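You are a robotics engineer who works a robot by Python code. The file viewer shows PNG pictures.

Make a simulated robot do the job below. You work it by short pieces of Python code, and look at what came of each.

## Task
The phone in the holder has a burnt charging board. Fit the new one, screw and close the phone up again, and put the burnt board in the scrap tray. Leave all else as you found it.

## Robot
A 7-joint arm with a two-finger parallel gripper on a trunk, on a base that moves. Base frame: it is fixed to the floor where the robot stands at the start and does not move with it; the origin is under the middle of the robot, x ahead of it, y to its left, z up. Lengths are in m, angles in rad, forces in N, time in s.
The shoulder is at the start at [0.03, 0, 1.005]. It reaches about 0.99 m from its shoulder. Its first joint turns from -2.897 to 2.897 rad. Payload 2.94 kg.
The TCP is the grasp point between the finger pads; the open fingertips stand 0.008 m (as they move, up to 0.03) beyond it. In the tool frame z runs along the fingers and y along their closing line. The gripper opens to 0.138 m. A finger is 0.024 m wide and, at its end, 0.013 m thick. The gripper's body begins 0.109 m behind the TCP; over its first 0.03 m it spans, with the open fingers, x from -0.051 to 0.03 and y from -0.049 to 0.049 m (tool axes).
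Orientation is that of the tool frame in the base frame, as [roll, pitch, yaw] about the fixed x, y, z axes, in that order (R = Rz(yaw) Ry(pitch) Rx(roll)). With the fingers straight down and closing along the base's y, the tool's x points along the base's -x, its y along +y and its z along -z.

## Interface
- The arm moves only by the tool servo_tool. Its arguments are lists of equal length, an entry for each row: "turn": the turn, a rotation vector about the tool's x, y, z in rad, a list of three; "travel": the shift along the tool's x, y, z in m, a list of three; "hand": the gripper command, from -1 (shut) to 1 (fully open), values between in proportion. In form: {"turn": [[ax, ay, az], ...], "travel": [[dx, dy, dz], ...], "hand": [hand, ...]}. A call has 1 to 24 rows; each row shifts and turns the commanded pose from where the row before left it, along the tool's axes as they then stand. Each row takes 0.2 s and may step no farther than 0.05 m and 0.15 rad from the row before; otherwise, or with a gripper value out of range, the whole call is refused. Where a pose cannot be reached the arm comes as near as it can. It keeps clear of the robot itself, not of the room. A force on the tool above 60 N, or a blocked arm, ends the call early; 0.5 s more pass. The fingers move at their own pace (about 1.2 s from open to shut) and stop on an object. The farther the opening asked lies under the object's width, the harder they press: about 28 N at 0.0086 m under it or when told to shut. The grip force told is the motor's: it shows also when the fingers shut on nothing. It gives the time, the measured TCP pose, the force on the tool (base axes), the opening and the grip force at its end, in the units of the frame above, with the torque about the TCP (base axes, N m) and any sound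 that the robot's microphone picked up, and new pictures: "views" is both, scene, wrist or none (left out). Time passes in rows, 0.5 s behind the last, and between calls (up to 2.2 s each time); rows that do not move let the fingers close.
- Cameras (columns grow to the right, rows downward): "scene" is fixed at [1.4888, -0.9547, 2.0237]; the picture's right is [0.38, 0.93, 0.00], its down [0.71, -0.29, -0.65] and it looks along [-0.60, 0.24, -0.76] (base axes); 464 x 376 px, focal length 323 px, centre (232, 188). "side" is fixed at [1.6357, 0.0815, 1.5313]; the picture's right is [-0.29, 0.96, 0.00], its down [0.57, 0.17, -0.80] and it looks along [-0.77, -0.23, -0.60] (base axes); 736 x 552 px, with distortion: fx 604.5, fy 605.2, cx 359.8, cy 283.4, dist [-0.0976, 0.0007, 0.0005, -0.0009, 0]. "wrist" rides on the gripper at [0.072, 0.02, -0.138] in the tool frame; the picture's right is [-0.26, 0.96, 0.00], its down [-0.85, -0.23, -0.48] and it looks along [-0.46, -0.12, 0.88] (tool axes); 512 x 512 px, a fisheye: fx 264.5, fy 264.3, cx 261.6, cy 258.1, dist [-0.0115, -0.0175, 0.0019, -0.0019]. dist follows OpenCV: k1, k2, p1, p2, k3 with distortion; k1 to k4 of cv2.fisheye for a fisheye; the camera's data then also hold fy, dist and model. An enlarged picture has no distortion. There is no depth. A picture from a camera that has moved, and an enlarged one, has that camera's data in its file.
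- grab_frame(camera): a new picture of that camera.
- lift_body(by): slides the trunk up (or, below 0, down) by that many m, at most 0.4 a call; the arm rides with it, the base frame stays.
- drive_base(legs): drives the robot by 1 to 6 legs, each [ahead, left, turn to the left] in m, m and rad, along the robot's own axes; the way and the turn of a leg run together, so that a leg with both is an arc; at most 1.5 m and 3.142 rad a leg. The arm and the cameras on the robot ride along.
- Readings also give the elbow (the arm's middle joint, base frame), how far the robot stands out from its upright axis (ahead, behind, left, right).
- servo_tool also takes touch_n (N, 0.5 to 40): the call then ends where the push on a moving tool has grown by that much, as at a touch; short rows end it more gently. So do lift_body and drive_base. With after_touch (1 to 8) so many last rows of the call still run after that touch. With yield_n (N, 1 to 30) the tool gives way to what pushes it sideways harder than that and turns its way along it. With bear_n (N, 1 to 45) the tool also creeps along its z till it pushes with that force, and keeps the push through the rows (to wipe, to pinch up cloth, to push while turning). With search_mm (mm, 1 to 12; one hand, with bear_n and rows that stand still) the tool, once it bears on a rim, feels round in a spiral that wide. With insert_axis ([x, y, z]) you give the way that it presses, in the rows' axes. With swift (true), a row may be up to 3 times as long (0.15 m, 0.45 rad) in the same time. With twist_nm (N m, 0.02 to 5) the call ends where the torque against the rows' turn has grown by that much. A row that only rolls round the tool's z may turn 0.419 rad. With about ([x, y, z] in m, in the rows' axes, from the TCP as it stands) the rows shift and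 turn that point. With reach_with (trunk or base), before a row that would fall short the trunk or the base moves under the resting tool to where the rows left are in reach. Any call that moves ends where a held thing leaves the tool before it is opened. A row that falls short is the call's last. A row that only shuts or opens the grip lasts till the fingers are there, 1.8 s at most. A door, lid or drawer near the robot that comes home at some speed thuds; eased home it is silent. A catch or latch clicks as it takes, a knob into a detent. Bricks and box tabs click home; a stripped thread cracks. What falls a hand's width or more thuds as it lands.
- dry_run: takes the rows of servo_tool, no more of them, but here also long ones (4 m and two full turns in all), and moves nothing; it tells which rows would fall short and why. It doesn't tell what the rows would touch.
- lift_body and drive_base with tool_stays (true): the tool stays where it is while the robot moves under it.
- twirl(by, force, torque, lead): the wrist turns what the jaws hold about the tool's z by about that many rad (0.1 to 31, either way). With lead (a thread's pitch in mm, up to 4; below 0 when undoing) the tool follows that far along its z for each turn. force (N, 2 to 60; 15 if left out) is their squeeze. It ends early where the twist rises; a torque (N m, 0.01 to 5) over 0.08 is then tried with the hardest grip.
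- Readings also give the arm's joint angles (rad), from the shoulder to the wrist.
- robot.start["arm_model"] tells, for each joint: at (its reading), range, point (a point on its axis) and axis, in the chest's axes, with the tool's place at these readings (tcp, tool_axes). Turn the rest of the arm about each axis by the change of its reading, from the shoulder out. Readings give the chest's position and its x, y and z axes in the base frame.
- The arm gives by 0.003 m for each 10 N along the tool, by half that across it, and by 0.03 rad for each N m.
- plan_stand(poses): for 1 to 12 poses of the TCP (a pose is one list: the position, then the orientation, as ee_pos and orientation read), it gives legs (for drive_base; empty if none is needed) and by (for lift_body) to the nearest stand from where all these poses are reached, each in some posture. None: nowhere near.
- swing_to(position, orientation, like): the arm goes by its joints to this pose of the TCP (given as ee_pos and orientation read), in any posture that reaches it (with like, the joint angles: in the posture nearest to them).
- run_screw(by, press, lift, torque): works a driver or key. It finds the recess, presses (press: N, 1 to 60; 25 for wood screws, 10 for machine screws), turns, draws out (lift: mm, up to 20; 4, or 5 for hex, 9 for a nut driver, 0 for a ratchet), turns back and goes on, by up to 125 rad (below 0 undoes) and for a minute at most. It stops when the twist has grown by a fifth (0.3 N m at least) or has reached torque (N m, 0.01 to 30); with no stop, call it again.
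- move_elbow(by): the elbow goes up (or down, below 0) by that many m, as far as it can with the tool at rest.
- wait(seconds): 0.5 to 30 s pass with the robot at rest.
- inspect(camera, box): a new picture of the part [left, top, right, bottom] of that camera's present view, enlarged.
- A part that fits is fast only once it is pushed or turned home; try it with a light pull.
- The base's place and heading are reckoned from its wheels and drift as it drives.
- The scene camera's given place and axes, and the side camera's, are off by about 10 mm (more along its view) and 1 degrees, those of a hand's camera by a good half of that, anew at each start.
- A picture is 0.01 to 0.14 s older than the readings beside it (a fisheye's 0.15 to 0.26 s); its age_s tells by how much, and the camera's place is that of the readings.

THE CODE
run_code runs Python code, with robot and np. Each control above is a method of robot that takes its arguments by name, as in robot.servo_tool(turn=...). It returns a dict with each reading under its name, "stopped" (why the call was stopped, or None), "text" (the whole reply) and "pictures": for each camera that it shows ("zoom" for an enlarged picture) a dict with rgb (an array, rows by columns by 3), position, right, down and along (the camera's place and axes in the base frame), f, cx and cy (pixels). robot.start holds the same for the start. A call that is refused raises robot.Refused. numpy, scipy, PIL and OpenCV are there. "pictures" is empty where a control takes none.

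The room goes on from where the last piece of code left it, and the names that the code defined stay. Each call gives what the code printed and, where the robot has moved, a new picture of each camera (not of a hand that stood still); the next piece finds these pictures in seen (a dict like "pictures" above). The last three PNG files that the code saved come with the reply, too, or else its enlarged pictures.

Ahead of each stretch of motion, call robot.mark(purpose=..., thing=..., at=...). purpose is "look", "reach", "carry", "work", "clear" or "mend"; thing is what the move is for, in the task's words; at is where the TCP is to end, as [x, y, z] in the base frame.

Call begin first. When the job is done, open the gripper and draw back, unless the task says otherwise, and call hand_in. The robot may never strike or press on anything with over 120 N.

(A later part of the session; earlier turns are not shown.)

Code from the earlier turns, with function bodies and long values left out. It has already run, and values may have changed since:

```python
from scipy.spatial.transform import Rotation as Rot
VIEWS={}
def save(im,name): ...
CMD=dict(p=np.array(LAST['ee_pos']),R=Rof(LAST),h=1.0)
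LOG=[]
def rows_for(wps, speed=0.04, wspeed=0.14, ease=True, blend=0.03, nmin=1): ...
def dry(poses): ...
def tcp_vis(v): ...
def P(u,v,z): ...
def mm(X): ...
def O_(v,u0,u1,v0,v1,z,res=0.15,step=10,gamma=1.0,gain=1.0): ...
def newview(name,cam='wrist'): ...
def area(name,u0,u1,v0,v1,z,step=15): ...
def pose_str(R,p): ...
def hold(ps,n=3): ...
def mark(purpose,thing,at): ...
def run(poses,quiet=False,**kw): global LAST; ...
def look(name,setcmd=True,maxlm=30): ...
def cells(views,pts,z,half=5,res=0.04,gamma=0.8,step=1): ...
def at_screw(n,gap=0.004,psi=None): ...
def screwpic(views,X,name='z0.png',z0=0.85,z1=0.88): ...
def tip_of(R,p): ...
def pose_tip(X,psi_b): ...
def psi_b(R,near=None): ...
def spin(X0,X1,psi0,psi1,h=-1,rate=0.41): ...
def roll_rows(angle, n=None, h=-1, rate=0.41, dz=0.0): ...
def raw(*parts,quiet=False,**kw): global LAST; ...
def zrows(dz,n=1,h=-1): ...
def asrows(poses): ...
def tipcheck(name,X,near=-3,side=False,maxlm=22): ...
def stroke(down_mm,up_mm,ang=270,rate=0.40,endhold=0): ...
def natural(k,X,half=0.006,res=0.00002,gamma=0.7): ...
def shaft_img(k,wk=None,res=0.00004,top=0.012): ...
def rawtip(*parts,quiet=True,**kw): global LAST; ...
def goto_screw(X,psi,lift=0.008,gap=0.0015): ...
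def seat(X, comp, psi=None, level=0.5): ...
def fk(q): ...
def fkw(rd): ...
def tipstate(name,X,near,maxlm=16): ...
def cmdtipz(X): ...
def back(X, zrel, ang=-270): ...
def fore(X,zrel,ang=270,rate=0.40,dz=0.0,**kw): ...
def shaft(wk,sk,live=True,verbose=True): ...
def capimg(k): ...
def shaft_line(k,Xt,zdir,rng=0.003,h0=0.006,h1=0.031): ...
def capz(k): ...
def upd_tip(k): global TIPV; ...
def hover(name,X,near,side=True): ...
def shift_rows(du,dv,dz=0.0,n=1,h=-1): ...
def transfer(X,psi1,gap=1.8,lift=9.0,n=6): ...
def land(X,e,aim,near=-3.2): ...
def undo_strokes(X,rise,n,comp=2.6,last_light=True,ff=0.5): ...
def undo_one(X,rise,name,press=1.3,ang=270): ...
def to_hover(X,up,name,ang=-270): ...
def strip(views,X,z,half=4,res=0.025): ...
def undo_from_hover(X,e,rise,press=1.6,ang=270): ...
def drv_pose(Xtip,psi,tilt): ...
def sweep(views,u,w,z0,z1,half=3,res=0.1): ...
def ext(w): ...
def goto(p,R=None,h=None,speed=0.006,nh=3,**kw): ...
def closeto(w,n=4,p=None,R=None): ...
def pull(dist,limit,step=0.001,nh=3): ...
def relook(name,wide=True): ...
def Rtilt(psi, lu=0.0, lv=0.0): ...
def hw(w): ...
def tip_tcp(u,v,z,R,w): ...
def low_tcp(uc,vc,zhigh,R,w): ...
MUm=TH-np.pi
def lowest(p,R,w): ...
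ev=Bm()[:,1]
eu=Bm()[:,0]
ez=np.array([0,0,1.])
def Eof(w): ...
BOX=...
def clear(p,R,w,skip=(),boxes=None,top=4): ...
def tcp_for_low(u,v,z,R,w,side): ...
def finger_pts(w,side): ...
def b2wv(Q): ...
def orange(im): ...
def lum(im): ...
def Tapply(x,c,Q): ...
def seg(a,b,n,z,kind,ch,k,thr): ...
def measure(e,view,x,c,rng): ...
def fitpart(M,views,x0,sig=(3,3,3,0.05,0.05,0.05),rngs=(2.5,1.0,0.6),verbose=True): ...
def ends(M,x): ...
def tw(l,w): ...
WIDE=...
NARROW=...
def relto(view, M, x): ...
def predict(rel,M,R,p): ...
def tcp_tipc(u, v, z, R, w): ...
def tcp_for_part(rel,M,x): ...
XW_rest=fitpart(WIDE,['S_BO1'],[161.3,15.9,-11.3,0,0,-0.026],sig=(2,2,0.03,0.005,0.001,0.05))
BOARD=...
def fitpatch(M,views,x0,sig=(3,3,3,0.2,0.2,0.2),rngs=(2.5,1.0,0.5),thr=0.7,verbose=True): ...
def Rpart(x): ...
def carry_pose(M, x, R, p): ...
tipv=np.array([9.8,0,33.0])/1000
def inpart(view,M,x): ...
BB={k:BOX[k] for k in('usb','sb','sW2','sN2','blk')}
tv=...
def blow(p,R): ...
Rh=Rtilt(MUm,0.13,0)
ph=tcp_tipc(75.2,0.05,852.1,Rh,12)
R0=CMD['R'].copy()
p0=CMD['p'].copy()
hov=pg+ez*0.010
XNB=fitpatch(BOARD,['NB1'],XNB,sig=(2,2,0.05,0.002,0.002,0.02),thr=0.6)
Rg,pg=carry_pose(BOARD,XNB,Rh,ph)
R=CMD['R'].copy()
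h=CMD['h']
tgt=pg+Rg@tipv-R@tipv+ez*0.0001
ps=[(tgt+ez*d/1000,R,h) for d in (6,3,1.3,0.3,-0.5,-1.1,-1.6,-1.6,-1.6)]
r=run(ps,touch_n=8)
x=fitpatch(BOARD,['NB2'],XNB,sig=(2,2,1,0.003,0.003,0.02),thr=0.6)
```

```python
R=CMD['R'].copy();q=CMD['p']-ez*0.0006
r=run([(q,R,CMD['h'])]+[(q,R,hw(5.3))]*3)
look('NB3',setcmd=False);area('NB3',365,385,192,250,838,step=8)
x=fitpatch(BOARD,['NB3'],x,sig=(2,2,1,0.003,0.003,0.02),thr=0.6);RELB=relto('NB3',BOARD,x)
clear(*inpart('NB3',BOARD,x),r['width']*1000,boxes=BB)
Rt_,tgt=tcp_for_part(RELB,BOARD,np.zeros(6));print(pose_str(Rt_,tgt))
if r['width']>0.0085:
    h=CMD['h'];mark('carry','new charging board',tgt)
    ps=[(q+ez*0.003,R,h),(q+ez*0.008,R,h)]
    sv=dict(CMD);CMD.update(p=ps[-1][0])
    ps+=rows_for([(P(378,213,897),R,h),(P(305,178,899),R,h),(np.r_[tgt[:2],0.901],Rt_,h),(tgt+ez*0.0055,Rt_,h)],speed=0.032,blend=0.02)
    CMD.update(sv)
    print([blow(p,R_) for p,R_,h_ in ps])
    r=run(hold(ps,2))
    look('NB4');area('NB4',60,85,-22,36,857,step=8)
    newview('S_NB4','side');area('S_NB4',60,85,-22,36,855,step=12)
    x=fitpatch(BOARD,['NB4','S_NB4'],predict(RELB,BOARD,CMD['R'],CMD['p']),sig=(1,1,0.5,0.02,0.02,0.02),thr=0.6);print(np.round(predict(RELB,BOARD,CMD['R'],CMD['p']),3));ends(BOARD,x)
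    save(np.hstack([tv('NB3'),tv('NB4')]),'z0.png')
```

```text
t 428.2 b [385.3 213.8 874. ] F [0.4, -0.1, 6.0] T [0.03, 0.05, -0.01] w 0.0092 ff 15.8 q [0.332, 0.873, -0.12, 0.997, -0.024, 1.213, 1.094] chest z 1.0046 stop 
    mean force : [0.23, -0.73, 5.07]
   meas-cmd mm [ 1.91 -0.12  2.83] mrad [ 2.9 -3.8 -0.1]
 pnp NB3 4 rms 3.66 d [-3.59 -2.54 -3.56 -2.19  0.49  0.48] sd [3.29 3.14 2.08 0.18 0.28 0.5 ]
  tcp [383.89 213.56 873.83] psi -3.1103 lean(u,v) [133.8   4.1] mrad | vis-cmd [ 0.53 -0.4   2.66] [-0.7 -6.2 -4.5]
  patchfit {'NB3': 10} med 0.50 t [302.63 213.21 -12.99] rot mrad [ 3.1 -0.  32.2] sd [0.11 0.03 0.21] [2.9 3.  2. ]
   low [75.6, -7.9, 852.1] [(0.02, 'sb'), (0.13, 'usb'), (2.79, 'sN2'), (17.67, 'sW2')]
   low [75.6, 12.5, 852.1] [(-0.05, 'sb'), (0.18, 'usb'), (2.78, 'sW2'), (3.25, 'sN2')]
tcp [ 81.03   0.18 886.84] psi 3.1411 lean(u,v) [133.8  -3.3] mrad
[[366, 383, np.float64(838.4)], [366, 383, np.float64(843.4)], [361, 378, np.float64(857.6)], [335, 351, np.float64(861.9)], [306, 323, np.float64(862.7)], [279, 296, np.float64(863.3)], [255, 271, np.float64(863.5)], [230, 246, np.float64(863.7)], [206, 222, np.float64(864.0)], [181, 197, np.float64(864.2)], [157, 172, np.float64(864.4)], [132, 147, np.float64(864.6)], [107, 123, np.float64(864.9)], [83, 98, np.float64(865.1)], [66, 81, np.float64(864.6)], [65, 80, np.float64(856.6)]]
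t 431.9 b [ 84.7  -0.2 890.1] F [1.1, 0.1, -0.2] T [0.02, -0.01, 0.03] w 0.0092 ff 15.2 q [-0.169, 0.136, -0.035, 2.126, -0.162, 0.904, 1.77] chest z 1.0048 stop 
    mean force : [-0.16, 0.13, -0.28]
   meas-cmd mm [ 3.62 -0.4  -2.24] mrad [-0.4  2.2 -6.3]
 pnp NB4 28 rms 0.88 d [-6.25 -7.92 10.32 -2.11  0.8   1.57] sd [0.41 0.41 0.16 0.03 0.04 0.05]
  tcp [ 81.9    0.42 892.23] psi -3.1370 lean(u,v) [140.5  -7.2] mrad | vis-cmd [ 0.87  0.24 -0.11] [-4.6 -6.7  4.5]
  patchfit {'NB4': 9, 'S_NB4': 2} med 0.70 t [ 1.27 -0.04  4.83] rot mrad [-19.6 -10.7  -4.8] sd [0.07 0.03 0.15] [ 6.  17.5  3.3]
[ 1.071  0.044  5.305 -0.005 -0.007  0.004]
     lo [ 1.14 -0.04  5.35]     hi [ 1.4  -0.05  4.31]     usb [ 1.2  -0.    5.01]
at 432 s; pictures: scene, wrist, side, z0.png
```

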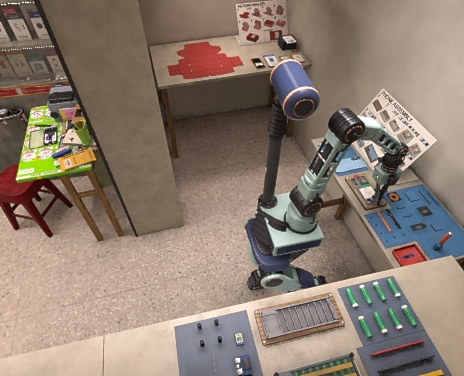

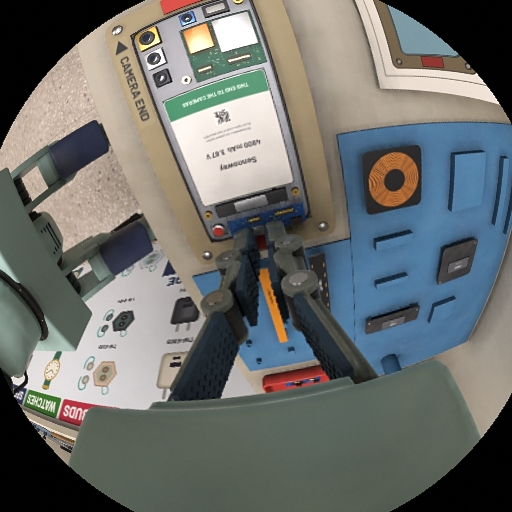

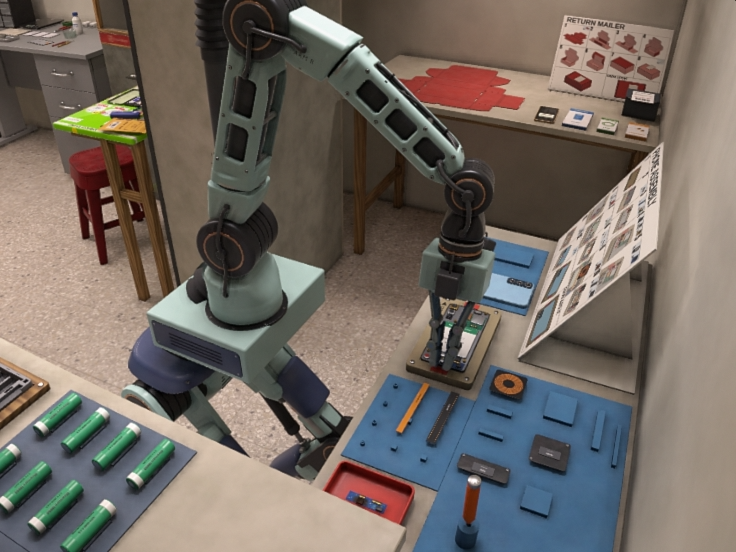

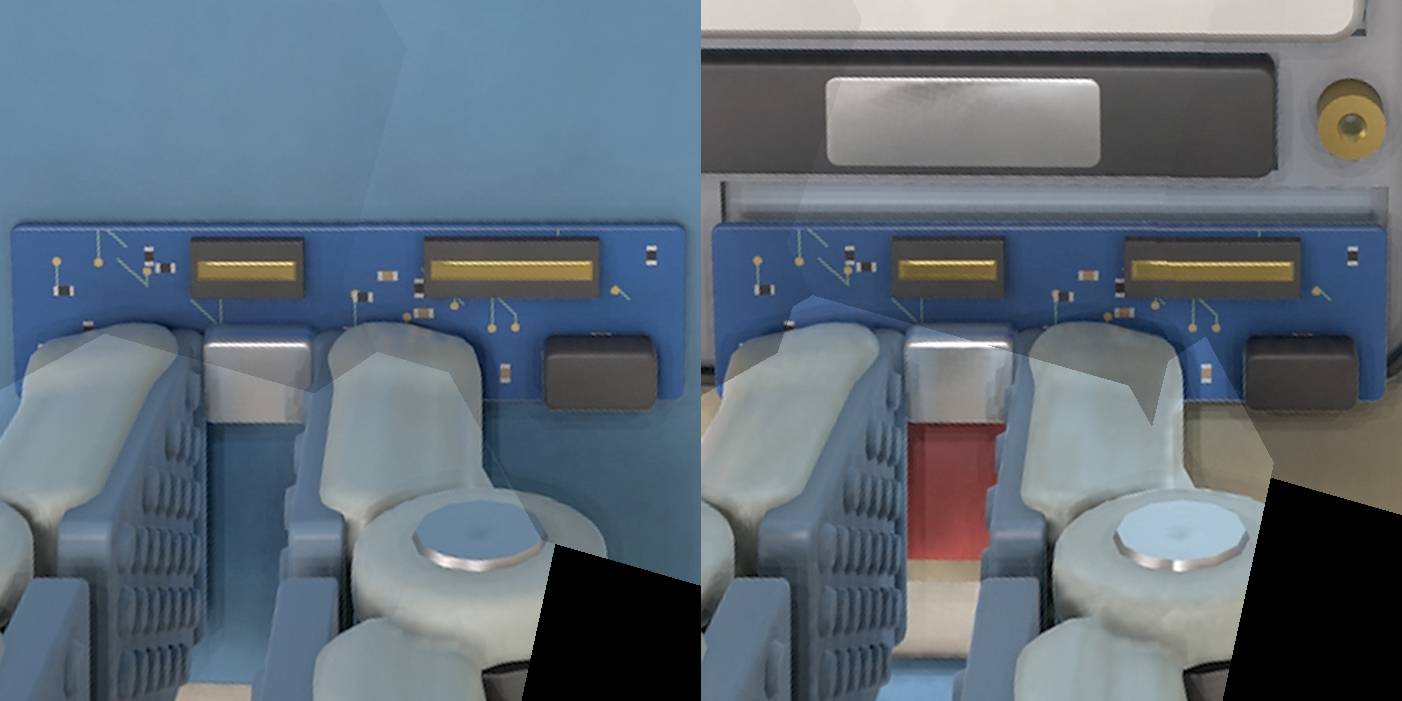

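```python
R=CMD['R'].copy();h=CMD['h'];p0=CMD['p'].copy()
q=p0-eu*0.0011-ez*0.0028
r=run([(p0+(q-p0)*f,R,h) for f in (0.6,1,1,1,1)],touch_n=3)
look('NB5');area('NB5',60,85,-22,36,854,step=8)
newview('S_NB5','side');area('S_NB5',60,85,-22,36,854,step=12)
x=fitpatch(BOARD,['NB5','S_NB5'],predict(RELB,BOARD,CMD['R'],CMD['p']),sig=(1,1,0.2,0.008,0.01,0.02),thr=0.6);print(np.round(predict(RELB,BOARD,CMD['R'],CMD['p']),3));ends(BOARD,x)
save(O_('NB5',56,96,-26,40,852.1+x[2],res=0.07,step=2,gamma=0.7),'z0.png')
```

```text
t 433.1 b [ 81.8   0.  888.2] F [0.6, 0.1, 0.0] T [-0.01, -0.01, -0.01] w 0.0092 ff 14.9 q [-0.171, 0.141, -0.035, 2.129, -0.162, 0.895, 1.773] chest z 1.0048 stop 
    mean force : [-0.23, -0.16, 0.1]
   meas-cmd mm [ 0.98 -0.37 -1.23] mrad [  2.3   8.9 -11.1]
 pnp NB5 28 rms 0.85 d [ 0.58 -2.23  1.64 -1.1   0.53  0.61] sd [0.41 0.4  0.16 0.03 0.04 0.05]
  tcp [ 81.03   0.68 888.63] psi 3.1375 lean(u,v) [133.2  -5. ] mrad | vis-cmd [ 0.23  0.26 -0.8 ] [ 3.3  7.3 -8.3]
  patchfit {'NB5': 9, 'S_NB5': 3} med 0.35 t [0.09 0.41 1.46] rot mrad [-5.6 -3.5 -6.4] sd [0.05 0.02 0.09] [4.  9.4 2.3]
[-0.     0.495  1.792 -0.001  0.001 -0.004]
     lo [-0.08  0.41  1.61]     hi [0.26 0.41 1.31]     usb [0.03 0.4  1.51]
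at 433 s; pictures: scene, wrist, side, z0.png
```

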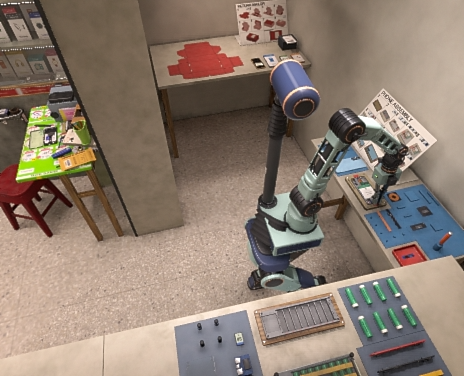

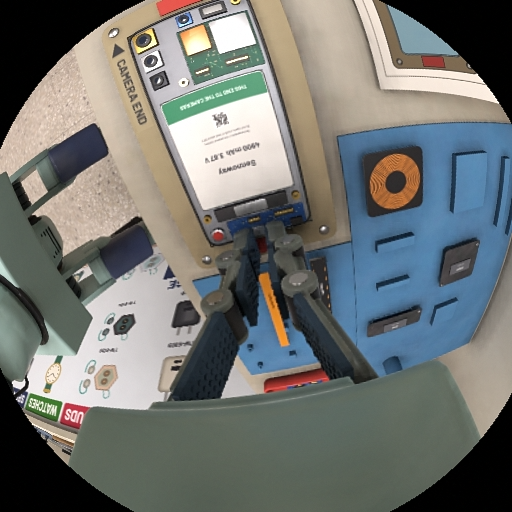

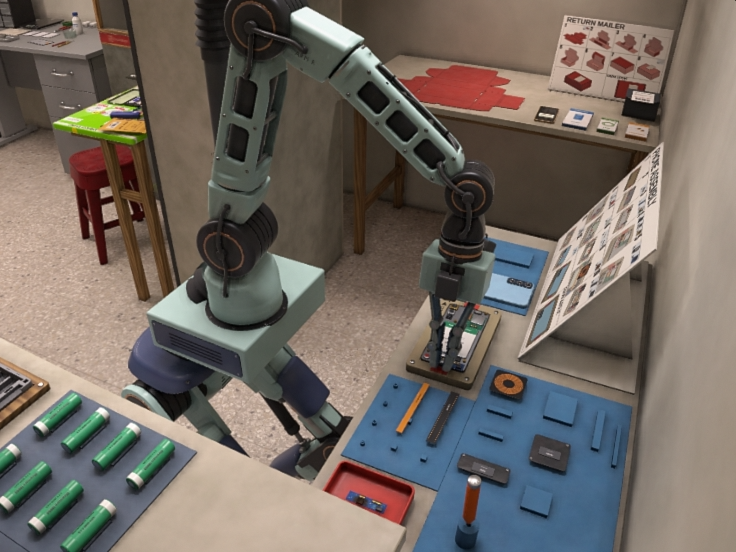

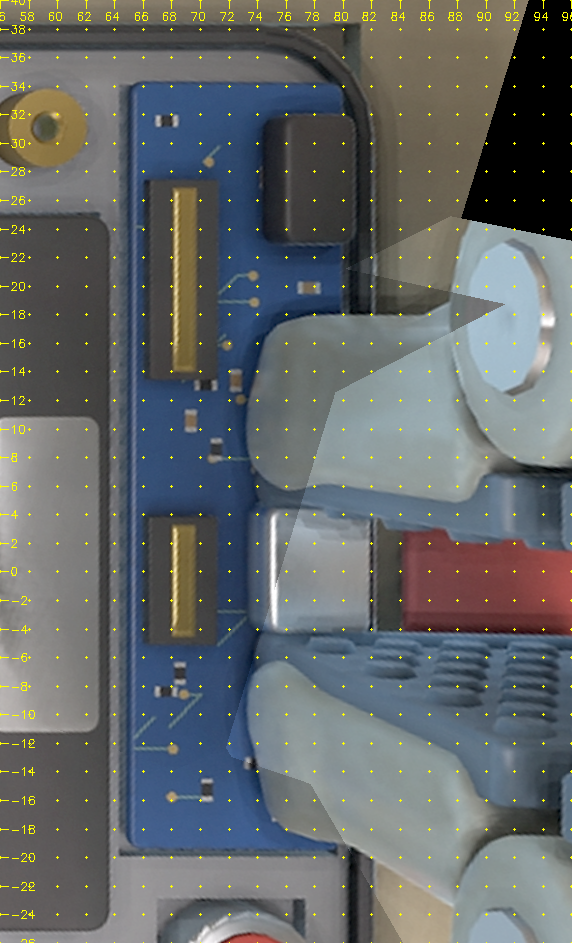

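```python
R=CMD['R'].copy();h=CMD['h'];p0=CMD['p'].copy()
q=p0-ev*0.00055-eu*0.00005
r=run([(q-ez*d/1000,R,h) for d in (0.2,0.8,1.4,2.0,2.5,2.5,2.5)],touch_n=6)
look('NB6',setcmd=False);area('NB6',60,85,-22,36,853,step=8)
newview('S_NB6','side');area('S_NB6',60,85,-22,36,853,step=12)
x=fitpatch(BOARD,['NB6','S_NB6'],predict(RELB,BOARD,*tcp_vis('NB6')),sig=(1,1,0.3,0.01,0.02,0.02),thr=0.6);print(np.round(predict(RELB,BOARD,*tcp_vis('NB6')),3));ends(BOARD,x)
save(np.hstack([O_(k,56,96,-26,40,852.1,res=0.07,step=2,gamma=0.7) for k in('BOARD_home','NB6')]),'z0.png')
```

```text
t 434.7 b [ 82.9  -0.2 886.3] F [0.1, -0.9, 2.8] T [0.03, 0.05, -0.01] w 0.0092 ff 15.0 q [-0.171, 0.141, -0.035, 2.133, -0.162, 0.89, 1.775] chest z 1.0048 stop 
    mean force : [0.82, -0.93, 2.14]
    heard : snap
   meas-cmd mm [ 1.95 -0.31  0.17] mrad [ 0.9  1.6 -2.6]
 pnp NB6 27 rms 0.72 d [ 0.2  -2.32  2.36 -1.79  0.64  0.81] sd [0.43 0.38 0.16 0.03 0.04 0.05]
  tcp [ 80.88   0.18 887.08] psi 3.1374 lean(u,v) [133.9  -3.6] mrad | vis-cmd [-0.1   0.05  0.95] [ 1.4 -0.7  0.1]
  patchfit {'NB6': 9, 'S_NB6': 3} med 0.45 t [ 0.01  0.02 -0.  ] rot mrad [-0.8 -4.8 -5.4] sd [0.05 0.02 0.11] [ 4.1 16.8  2.3]
[-0.121  0.046  0.242  0.    -0.    -0.004]
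     lo [-0.14  0.02  0.02]     hi [ 0.15  0.02 -0.02]     usb [-0.05  0.    0.03]
at 435 s; pictures: scene, wrist, side, z0.png
```

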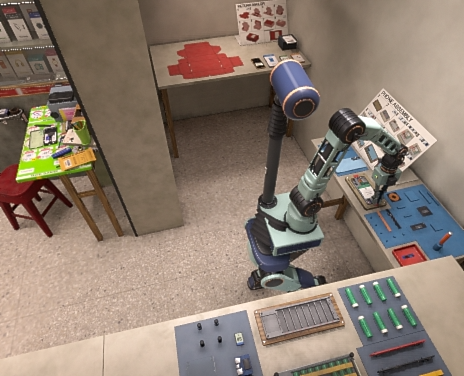

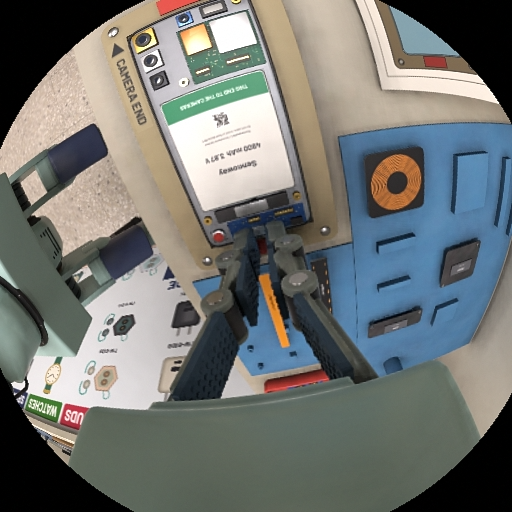

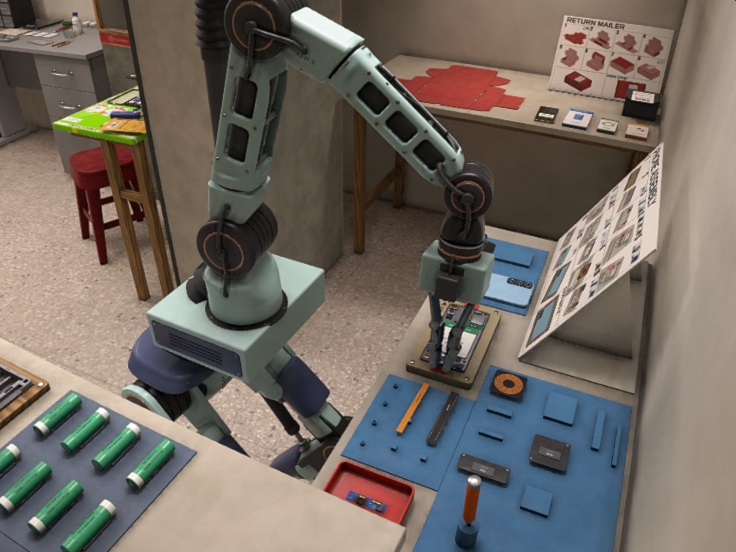

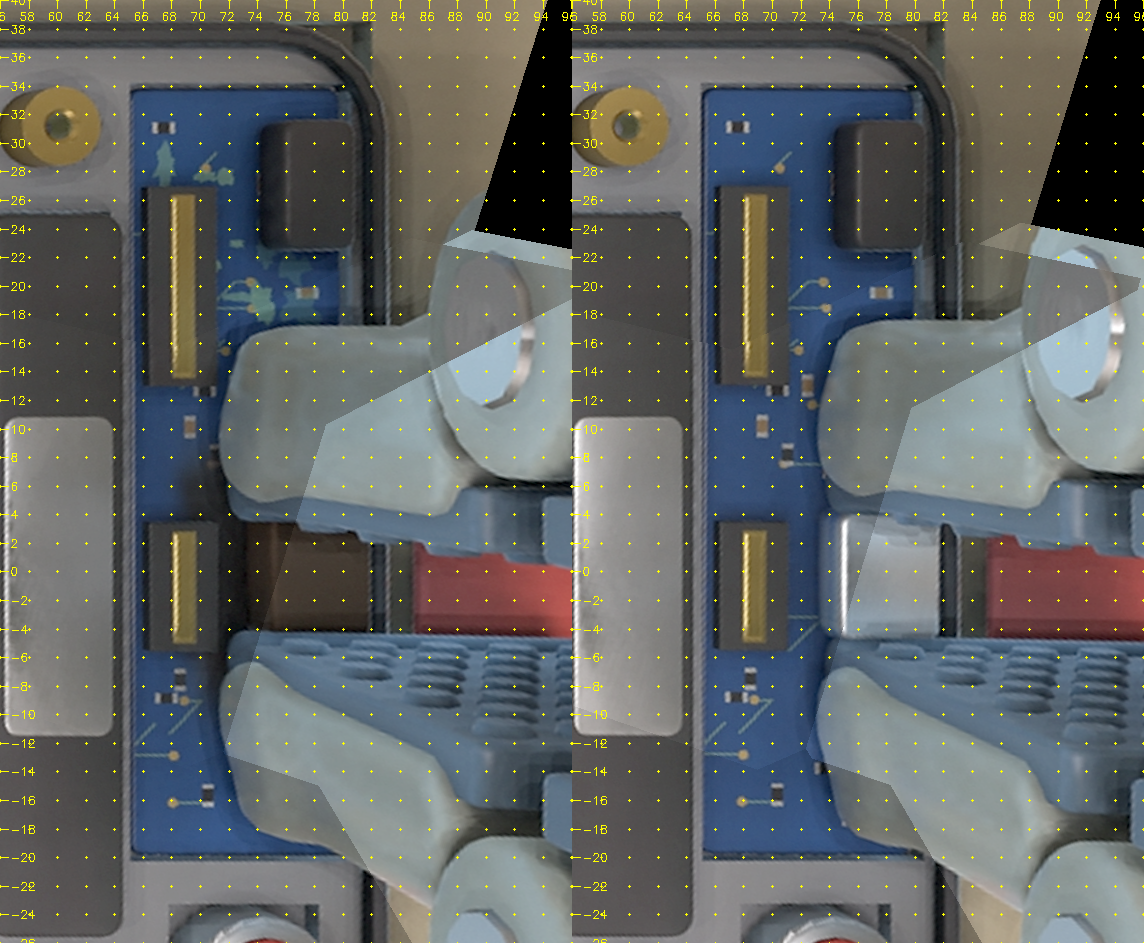

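```python
R=CMD['R'].copy();h=CMD['h'];q=CMD['p'].copy()
mark('work','new charging board',q)
r=run([(q-ez*d/1000,R,h) for d in (1,1.8,1.8,1.8)])
r=run([(q+ez*d/1000,R,h) for d in (0,1.0,1.6,1.6,1.6)])
look('NB7',setcmd=False)
```

```text
t 435.6 b [ 82.9  -0.2 886.2] F [-0.1, -1.3, 5.5] T [0.01, -0.01, -0.01] w 0.0092 ff 15.8 q [-0.171, 0.141, -0.035, 2.133, -0.162, 0.888, 1.773] chest z 1.0048 stop 
    mean force : [0.43, -0.9, 5.16]
   meas-cmd mm [ 1.95 -0.31  1.87] mrad [ 0.9  3.6 -2.6]
t 436.7 b [ 82.8  -0.1 886.3] F [0.8, -0.3, -3.6] T [-0.03, 0.0, 0.02] w 0.0092 ff 15.4 q [-0.171, 0.141, -0.035, 2.133, -0.164, 0.892, 1.775] chest z 1.0047 stop 
    mean force : [-0.29, 0.58, -2.25]
   meas-cmd mm [ 1.84 -0.23 -1.43] mrad [-1.1  1.6 -2.8]
 pnp NB7 27 rms 0.73 d [-0.02 -1.43  2.06 -1.65  0.61  0.82] sd [0.44 0.39 0.16 0.03 0.04 0.05]
  tcp [ 80.9    0.24 887.1 ] psi 3.1372 lean(u,v) [133.5  -5.9] mrad | vis-cmd [-0.07  0.11 -0.63] [-0.8 -0.4 -0.4]
at 437 s; pictures: scene, wrist, side, 3541_zoom.png, 3542_zoom.png, 3543_zoom.png
```

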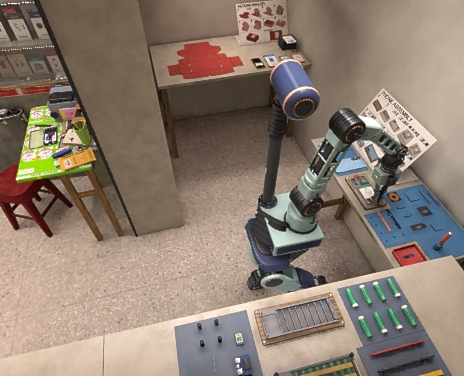

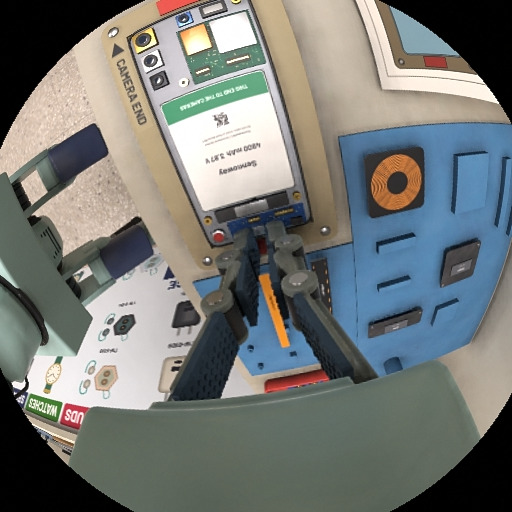

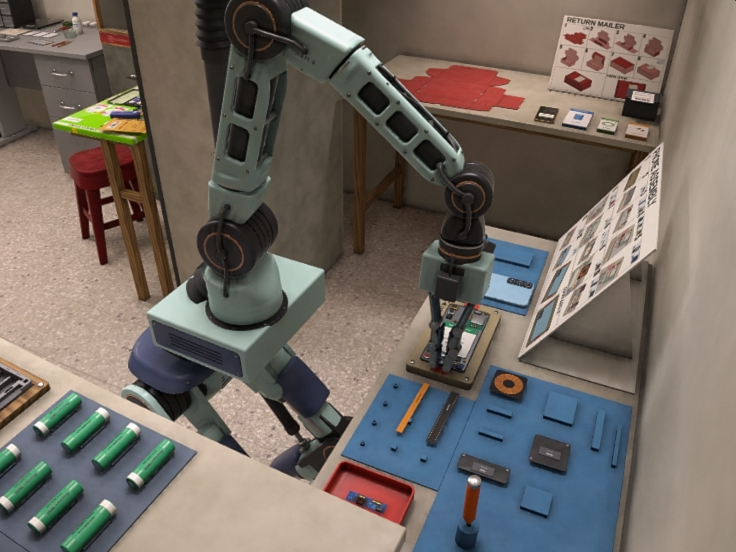

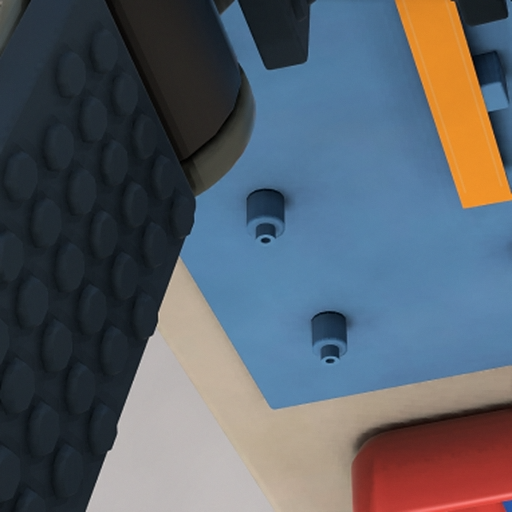

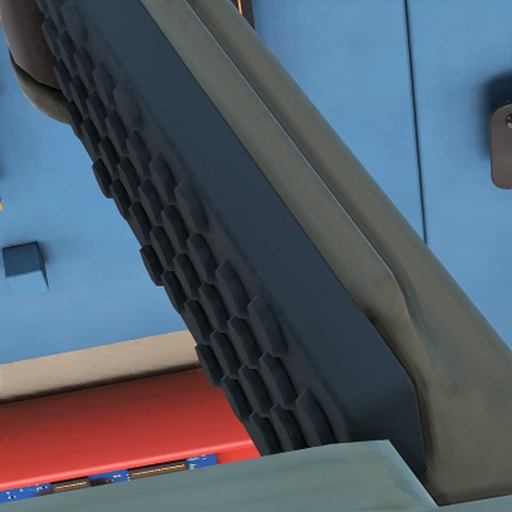

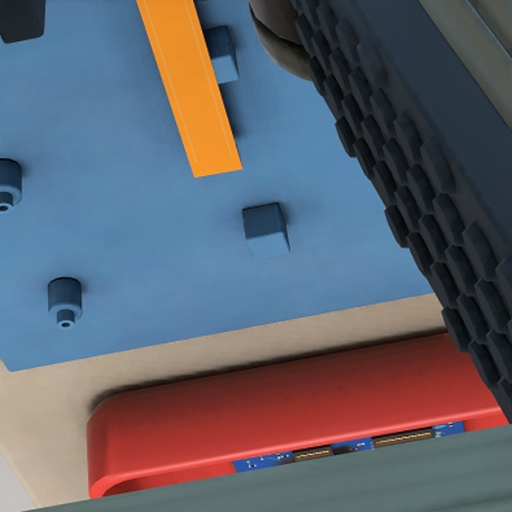

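```python
area('NB7',120,235,-22,42,845,step=10)
newview('S_NB7','side');area('S_NB7',120,235,-22,42,845,step=20)
XN_rest=fitpart(NARROW,['NB7','S_NB7'],[160,-11,-11.3,0,0,-0.05],sig=(2,3,0.1,0.01,0.002,0.1),rngs=(3,2.5,1,0.6));ends(NARROW,XN_rest)
XW_rest=fitpart(WIDE,['NB7','S_NB7'],XW_rest,sig=(2,2,0.1,0.01,0.002,0.05));ends(WIDE,XW_rest)
save(O_('S_NB7',110,245,-30,55,844.65,res=0.12,step=5,gamma=0.7),'z0.png')
Rh=Rtilt(MUm,0.33,0);ph=tcp_tipc(67.4,-1,853.2,Rh,9.1);print(mm(ph));clear(ph,Rh,9.1,top=6);clear(ph+ez*0.0004,Rh,13,top=6)
```

```text
fit {'NB7': 45, 'S_NB7': 44} med 0.179 t [161.83 -10.8  -11.21] rot mrad [-14.   -3.7 -39.7] sd [0.05 0.02 0.05] [7.3 0.6 0.5]
     main [161.87  -8.73 -11.42]     sub [161.79 -12.86 -11.  ]
  fit {'NB7': 21, 'S_NB7': 52} med 0.034 t [161.03  15.96 -11.17] rot mrad [ -1.9   1.6 -29.5] sd [0.08 0.02 0.04] [5.3 1.7 0.7]
     main [161.05  17.5  -11.09]     sub [161.01  14.43 -11.25]
[ 66.56  -1.   888.39]
   low [67.2, -9.0, 853.2] [(1.1, 'sb'), (1.17, 'sN2'), (1.3, 'frame'), (1.51, 'spk'), (2.18, 'usb'), (4.51, 'rimE')]
   low [67.2, 6.9, 853.2] [(0.35, 'sW2'), (0.69, 'usb'), (1.1, 'sb'), (1.17, 'sN2'), (1.3, 'frame'), (1.51, 'spk')]
   low [67.3, -10.9, 853.2] [(1.08, 'sb'), (1.28, 'frame'), (1.64, 'spk'), (2.65, 'sN2'), (3.83, 'usb'), (3.87, 'mot')]
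   low [67.3, 8.9, 853.2] [(0.18, 'sW2'), (1.08, 'sb'), (1.28, 'frame'), (1.64, 'spk'), (2.03, 'usb'), (2.65, 'sN2')]
at 437 s; pictures: z0.png
```

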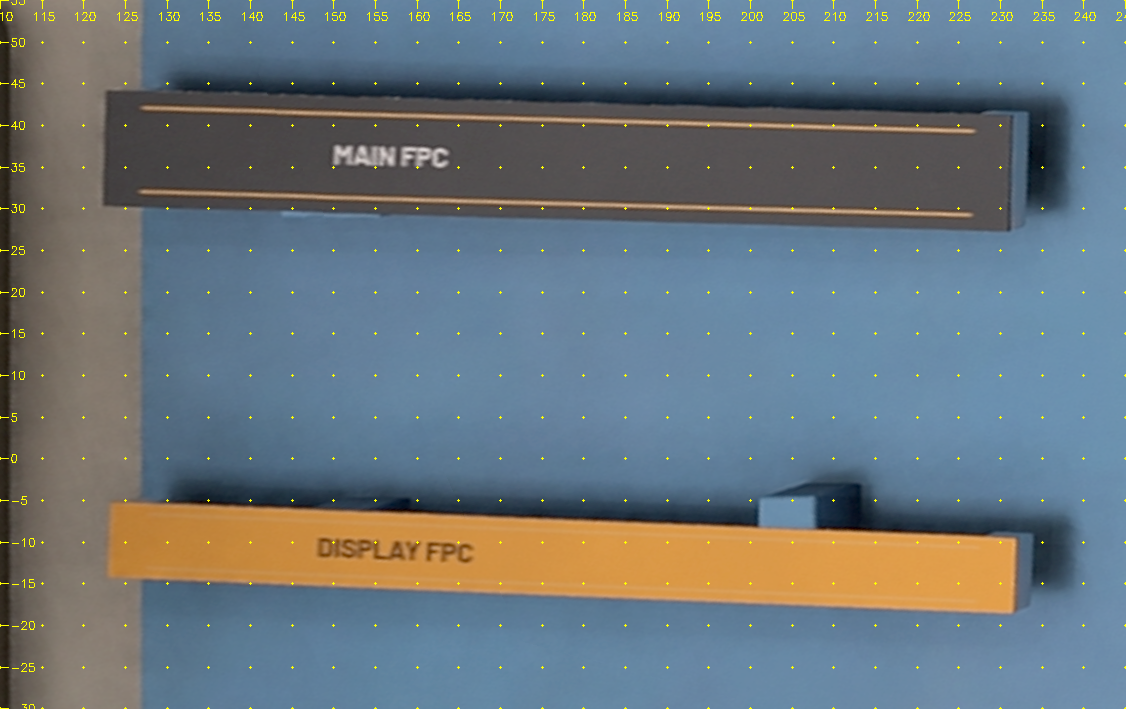

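```python
XN_rest[3:5]=0;XN_rest[2]=-11.25
Rh=Rtilt(MUm,0.33,0);ph=tcp_tipc(67.6,-1,853.1,Rh,9.1)
Rg,pg=carry_pose(NARROW,XN_rest,Rh,ph);print(pose_str(Rg,pg))
R0,p0=tcp_vis('NB7');CMD.update(R=R0,p=p0+ez*0.0006);p0=CMD['p'].copy()
mark('clear','new charging board',p0+ez*0.015)
r=run([(p0,R0,hw(13.5))]*2)
hov=pg+ez*0.0075
ps=rows_for([(p0+ez*0.012,R0,hw(13.5)),(np.r_[pg[:2],0.900],Rg,hw(13.5)),(hov,Rg,hw(13.5))],speed=0.028,blend=0.010)
print(len(ps),[round(lowest(p,R,(h+1)*69),1) for p,R,h in ps]);print([mm(p)[:2].round().tolist() for p,R,h in ps]);dry(ps)
mark('reach','narrow cable',pg)
r=run(hold(ps,3))
look('IN1');area('IN1',120,235,-22,-2,845,step=10)
XN_rest=fitpart(NARROW,['IN1'],XN_rest,sig=(2,2,0.03,0.003,0.001,0.05));ends(NARROW,XN_rest)
Rg,pg=carry_pose(NARROW,XN_rest,Rh,ph);print(pose_str(Rg,pg));print(np.round(Rg.T@(CMD['p']-pg)*1000,2),np.round(Rot.from_matrix(Rg.T@CMD['R']).as_rotvec()*1000,1))
newview('S_IN1','side');area('S_IN1',60,85,-22,36,853,step=12)
save(O_('S_IN1',50,90,-26,40,852.1,res=0.08,step=2,gamma=0.7),'z0.png')
```

```text
tcp [228.55 -13.81 877.04] psi 3.1019 lean(u,v) [323.8 -12.9] mrad
t 437.5 b [ 81.4   0.5 887.1] F [1.0, 0.0, -1.0] T [0.05, 0.01, 0.0] w 0.0133 ff 0.3 q [-0.171, 0.141, -0.035, 2.131, -0.164, 0.895, 1.775] chest z 1.0048 stop 
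    mean force : [0.16, 0.06, -0.51]
    heard : pop
   meas-cmd mm [ 0.5   0.26 -0.6 ] mrad [-0.3  2.  -2.4]
8 [np.float64(864.0), np.float64(864.5), np.float64(864.4), np.float64(864.3), np.float64(864.2), np.float64(864.3), np.float64(856.9), np.float64(848.8)]
[[83.0, 0.0], [109.0, -2.0], [136.0, -5.0], [163.0, -8.0], [190.0, -10.0], [217.0, -13.0], [229.0, -14.0], [229.0, -14.0]]
every row is in reach
t 439.8 b [228.9 -14.7 886.1] F [0.0, -1.0, -0.2] T [0.0, 0.01, -0.02] w 0.0133 ff 0.0 q [-0.051, 0.145, -0.18, 2.178, -0.422, 0.822, 1.73] chest z 1.0048 stop 
    mean force : [-0.11, 0.13, -0.06]
   meas-cmd mm [ 0.37 -0.85  1.56] mrad [-2.6 -3.9 -1.9]
 pnp IN1 16 rms 1.05 d [-0.33 -0.49  2.84 -2.75  0.96 -0.32] sd [0.76 0.76 0.36 0.05 0.06 0.07]
  tcp [226.25 -14.43 885.63] psi 3.1043 lean(u,v) [326.8 -14.8] mrad | vis-cmd [-2.3  -0.62  1.09] [-2.6 -3.1  1.6]
  fit {'IN1': 48} med 0.055 t [161.56 -10.7  -11.24] rot mrad [ -1.6  -0.4 -40.2] sd [0.04 0.02 0.03] [3.  1.  0.5]
     main [161.6   -8.6  -11.26]     sub [161.52 -12.78 -11.22]
tcp [228.27 -13.68 877.07] psi 3.1019 lean(u,v) [324.1 -14.5] mrad
[-0.9  -0.85 -8.74] [ 0.2 -2.8 -2.3]
at 440 s; pictures: scene, wrist, side, z0.png
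```

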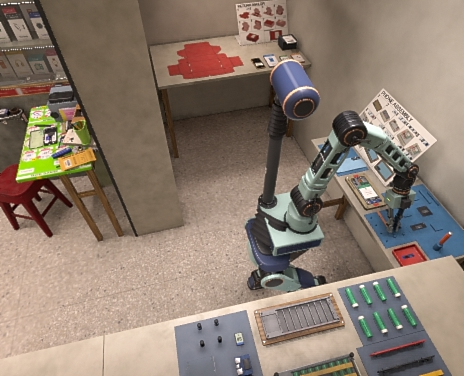

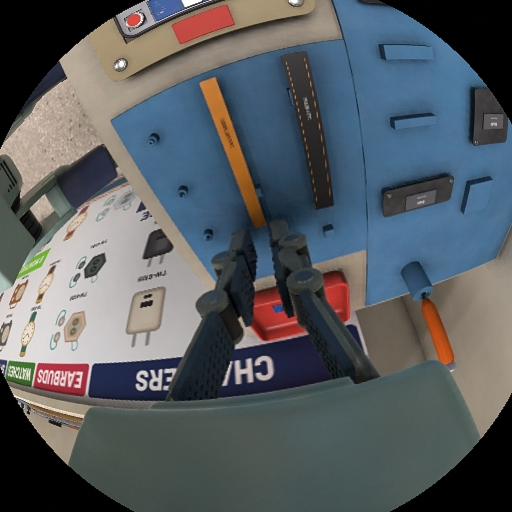

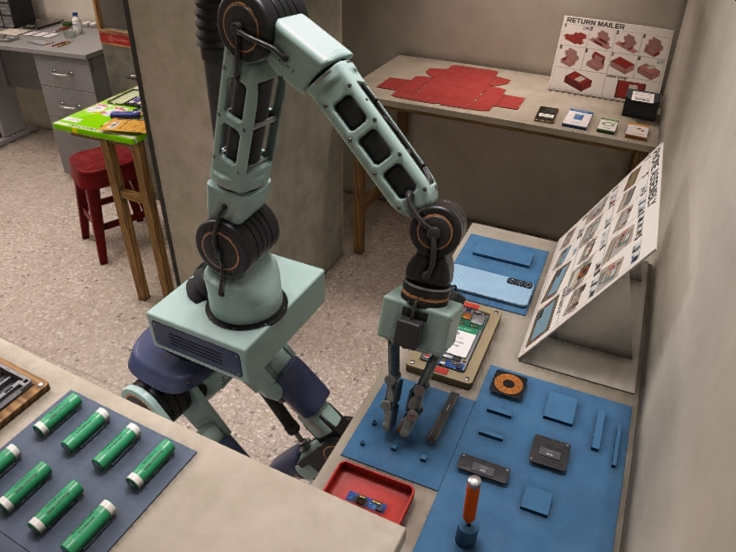

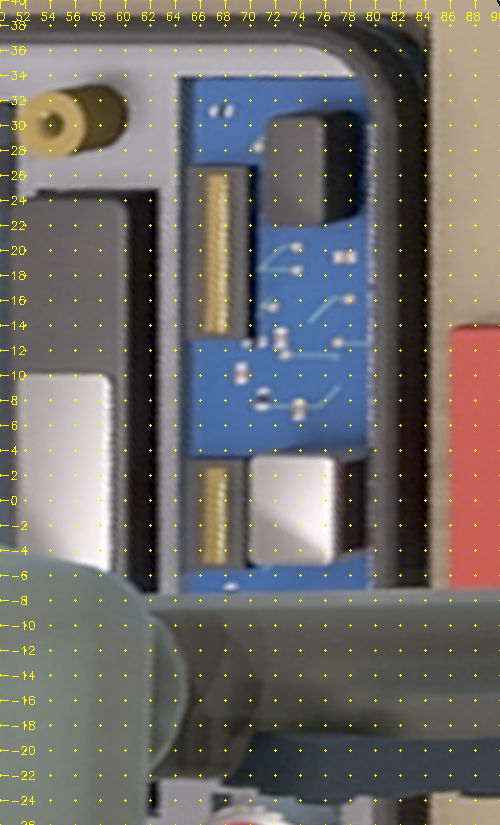

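```python
print(BOX)
print(CMD, pose_str(CMD['R'],CMD['p']))
print(pose_str(Rg,pg))
```

```text
{'bat': (-25.5, 51.2, -31.2, 31.2, 855.5), 'shG': (-66, -42.5, 12.2, 33, 854.2), 'shC': (-66, -47.5, -5.5, 9.5, 854.2), 'mb': (-68, -27, -7.5, 34, 852.1), 'sb': (65, 79.8, -19.6, 33.9, 852.1), 'sW1': (-38.1, -33.2, 12.8, 27, 853.0), 'sN1': (-38.1, -33.2, -5.7, 3.7, 853.0), 'sW2': (65.6, 70.5, 12.8, 27, 853.0), 'sN2': (65.6, 70.5, -5.7, 3.7, 853.0), 'usb': (73.3, 80, -4.4, 4.5, 855.1), 'blk': (74.2, 79, 22.6, 31.3, 855.1), 'spk': (53.8, 63.3, -24.6, 24.6, 855.3), 'mot': (68.1, 77.5, -33.1, -23.7, 855.2), 'M1': (-35.8, -30.2, -15.6, -10, 856.2), 'S1': (55.4, 61, 28.2, 33.8, 856.2), 'S2': (55.4, 61, -33.6, -28, 856.2), 'cam3': (-45.8, -36.3, -31.7, -21.9, 856.5), 'rimP': (-82, 82.5, 35.8, 37.6, 852.7), 'rimM': (-82, 82.5, -37.6, -35.8, 852.7), 'rimE': (80.3, 82.3, -37, 37, 852.7), 'tab': (85.5, 98, -13.5, 13.5, 851.7), 'frame': (-81, 81, -36, 36, 851.9)}
{'p': array([ 1.0584, -0.0322,  0.8856]), 'R': array([[-0.9285,  0.1868,  0.3209],
       [ 0.1757,  0.9824, -0.0634],
       [-0.3271, -0.0025, -0.945 ]]), 'h': np.float64(-0.8043478260869565)} tcp [226.25 -14.43 885.63] psi 3.1043 lean(u,v) [326.8 -14.8] mrad
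tcp [228.27 -13.68 877.07] psi 3.1019 lean(u,v) [324.1 -14.5] mrad
at 440 s; pictures: none, as the robot has not moved
```

```python
a=robot.grab_frame(camera='side');save(a['pictures']['side']['rgb'],'a.png')
b=robot.grab_frame(camera='wrist');save(b['pictures']['wrist']['rgb'],'b.png')
save(tv('IN1'),'c.png')
print(list(VIEWS.keys()))
print({k:(v if not isinstance(v,(list,dict,np.ndarray)) else type(v)) for k,v in (NARROW.items() if isinstance(NARROW,dict) else [])})
print(type(NARROW))
```

```text
['A', 'S0', 'B', 'C', 'S_C', 'D', 'S_D', 'E', 'S_E', 'F', 'S_F', 'G', 'S_G', 'H', 'S_H', 'I', 'J', 'S_J', 'S_K', 'K', 'L', 'S_L', 'M', 'S_M', 'N', 'S_N', 'O', 'S_O', 'P', 'S_P', 'Q', 'S_Q', 'R', 'S_R', 'T', 'S_T', 'U', 'S_U', 'V', 'S_V', 'W', 'S_W', 'Y', 'S_Y', 'S_a', 'S_b', 'S_c', 'X', 'Z1', 'S_Z1', 'Z2', 'SUB_home', 'Z3', 'S_X', 'S_open1', 'Z4', 'SUB_rest', 'MA1', 'MA2', 'MA3', 'MA4', 'MA5', 'S_MA5', 'MA6', 'S_MA6', 'MA7', 'MA8', 'MA9', 'S_MA9', 'MA10', 'MAIN_home', 'MA11', 'S_MA11', 'MA12', 'MAIN_rest', 'S_open2', 'CO1', 'CO2', 'CO3', 'CO4', 'CO5', 'CO6', 'CO7', 'COIL_pick', 'CO8', 'CO9', 'S_open3', 'COIL_rest', 'CW1', 'CW2', 'CW3', 'CW4', 'CW5', 'CW6', 'CW7', 'CW8', 'CW9', 'CW10', 'CW11', 'WIDE_home', 'CW12', 'S_CW12', 'CW13', 'S_CW13', 'WIDE_rest', 'S_WR', 'CN1', 'CN2', 'NARROW_pick', 'CN3', 'S_CN3', 'CN4', 'S_CN4', 'NARROW_rest', 'S_NR', 'BO1', 'S_BO1', 'BO2', 'BOARD_home', 'BO3', 'S_BO3', 'BO4', 'S_BO4', 'BO5', 'S_BO5', 'BO6', 'S_BO6', 'BO7', 'S_BO7', 'BO8', 'BO9', 'BO10', 'NB1', 'NB2', 'NB3', 'NB4', 'S_NB4', 'NB5', 'S_NB5', 'NB6', 'S_NB6', 'NB7', 'S_NB7', 'IN1', 'S_IN1']
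{'c': <class 'numpy.ndarray'>, 'pts': <class 'dict'>, 'e': <class 'list'>}
<class 'dict'>
at 440 s; pictures: a.png, b.png, c.png
```

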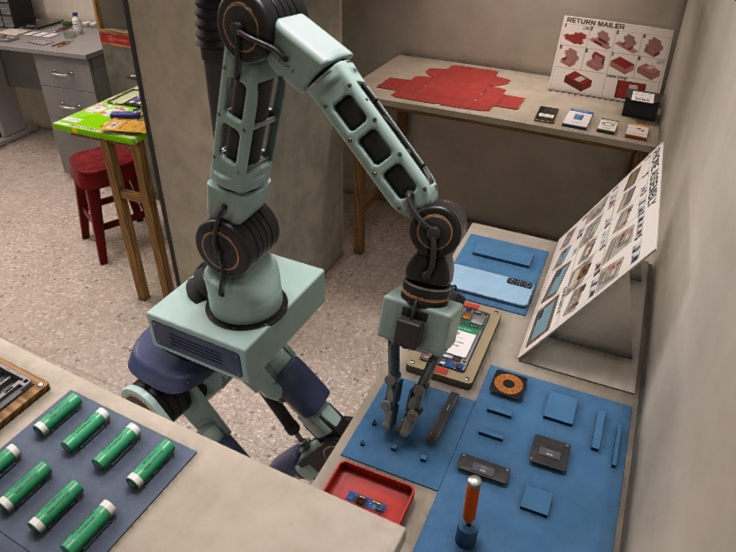

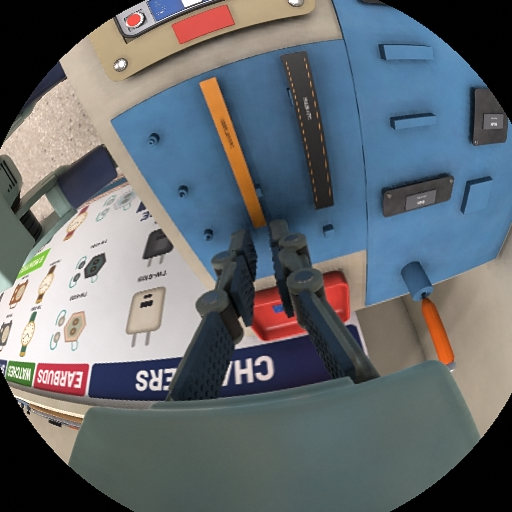

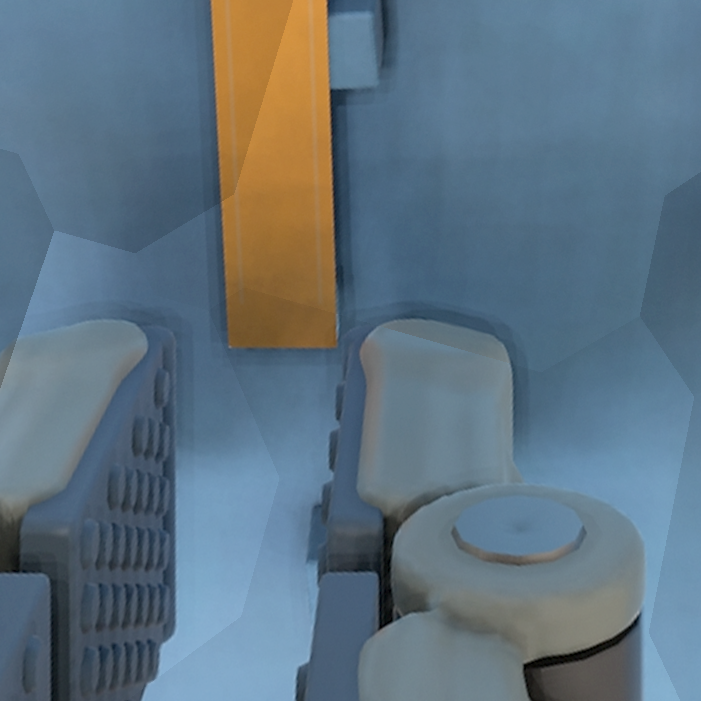

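```python
for l,_ in LOG[-12:]:
    print(l['clock'],l['wrist_force'],l['width'],{k:v for k,v in l.items() if 'hear' in k or 'sound' in k})
for lean in (0.33,0.40,0.47):
    for ul in (67.0,67.6):
        R=Rtilt(MUm,lean);p=tcp_tipc(ul,-1,852.1,R,9.1);print(lean,ul,mm(p));clear(p,R,9.1)
print(NARROW['pts'],NARROW['c'])
print(XN_rest)
```

```text
421.2 [0.4, 0.6, -0.9] 0.0091 {}
422.1 [-0.5, -0.9, 1.2] 0.0135 {}
425.1 [-0.3, 0.3, -0.5] 0.0134 {}
427.1 [-0.6, 0.4, 4.9] 0.0133 {}
428.2 [0.4, -0.1, 6.0] 0.0092 {}
431.9 [1.1, 0.1, -0.2] 0.0092 {}
433.1 [0.6, 0.1, 0.0] 0.0092 {}
434.7 [0.1, -0.9, 2.8] 0.0092 {'heard': 'snap'}
435.6 [-0.1, -1.3, 5.5] 0.0092 {}
436.7 [0.8, -0.3, -3.6] 0.0092 {}
437.5 [1.0, 0.0, -1.0] 0.0133 {'heard': 'pop'}
439.8 [0.0, -1.0, -0.2] 0.0133 {}
0.33 67.0 [ 66.16  -1.   887.29]
   low [66.8, -9.0, 852.1] [(-0.0, 'sb'), (0.2, 'frame'), (0.46, 'sN2'), (0.77, 'spk')]
   low [66.8, 6.9, 852.1] [(-0.55, 'sW2'), (-0.0, 'sb'), (0.05, 'usb'), (0.2, 'frame')]
0.33 67.6 [ 66.76  -1.   887.29]
   low [67.4, -9.0, 852.1] [(-0.0, 'sb'), (0.2, 'frame'), (0.46, 'sN2'), (1.34, 'spk')]
   low [67.4, 6.9, 852.1] [(-0.55, 'sW2'), (-0.0, 'sb'), (0.05, 'usb'), (0.2, 'frame')]
0.4 67.0 [ 63.87  -1.   887.16]
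   low [67.0, -8.9, 852.1] [(-0.0, 'sb'), (0.2, 'frame'), (0.45, 'sN2'), (0.64, 'spk')]
   low [67.0, 7.0, 852.1] [(-0.55, 'sW2'), (-0.0, 'sb'), (0.2, 'frame'), (0.42, 'usb')]
0.4 67.6 [ 64.47  -1.   887.16]
   low [67.6, -8.9, 852.1] [(-0.0, 'sb'), (0.2, 'frame'), (0.45, 'sN2'), (1.19, 'spk')]
   low [67.6, 7.0, 852.1] [(-0.55, 'sW2'), (-0.0, 'sb'), (0.15, 'usb'), (0.2, 'frame')]
0.47 67.0 [ 61.61  -1.   886.86]
   low [67.1, -9.0, 852.1] [(-0.0, 'sb'), (0.2, 'frame'), (0.37, 'sN2'), (0.48, 'spk')]
   low [67.1, 7.0, 852.1] [(-0.56, 'sW2'), (-0.0, 'sb'), (0.2, 'frame'), (0.37, 'sN2')]
0.47 67.6 [ 62.21  -1.   886.86]
   low [67.7, -9.0, 852.1] [(-0.0, 'sb'), (0.2, 'frame'), (0.37, 'sN2'), (1.01, 'spk')]
   low [67.7, 7.0, 852.1] [(-0.56, 'sW2'), (-0.0, 'sb'), (0.2, 'frame'), (0.37, 'sN2')]
{'main': [-36, -1, 855.95], 'sub': [68, -1, 855.95]} [ 16.2   -1.   855.95]
[161.5578 -10.7013 -11.2368  -0.0016  -0.0004  -0.0402]
at 440 s; pictures: none, as the robot has not moved
```

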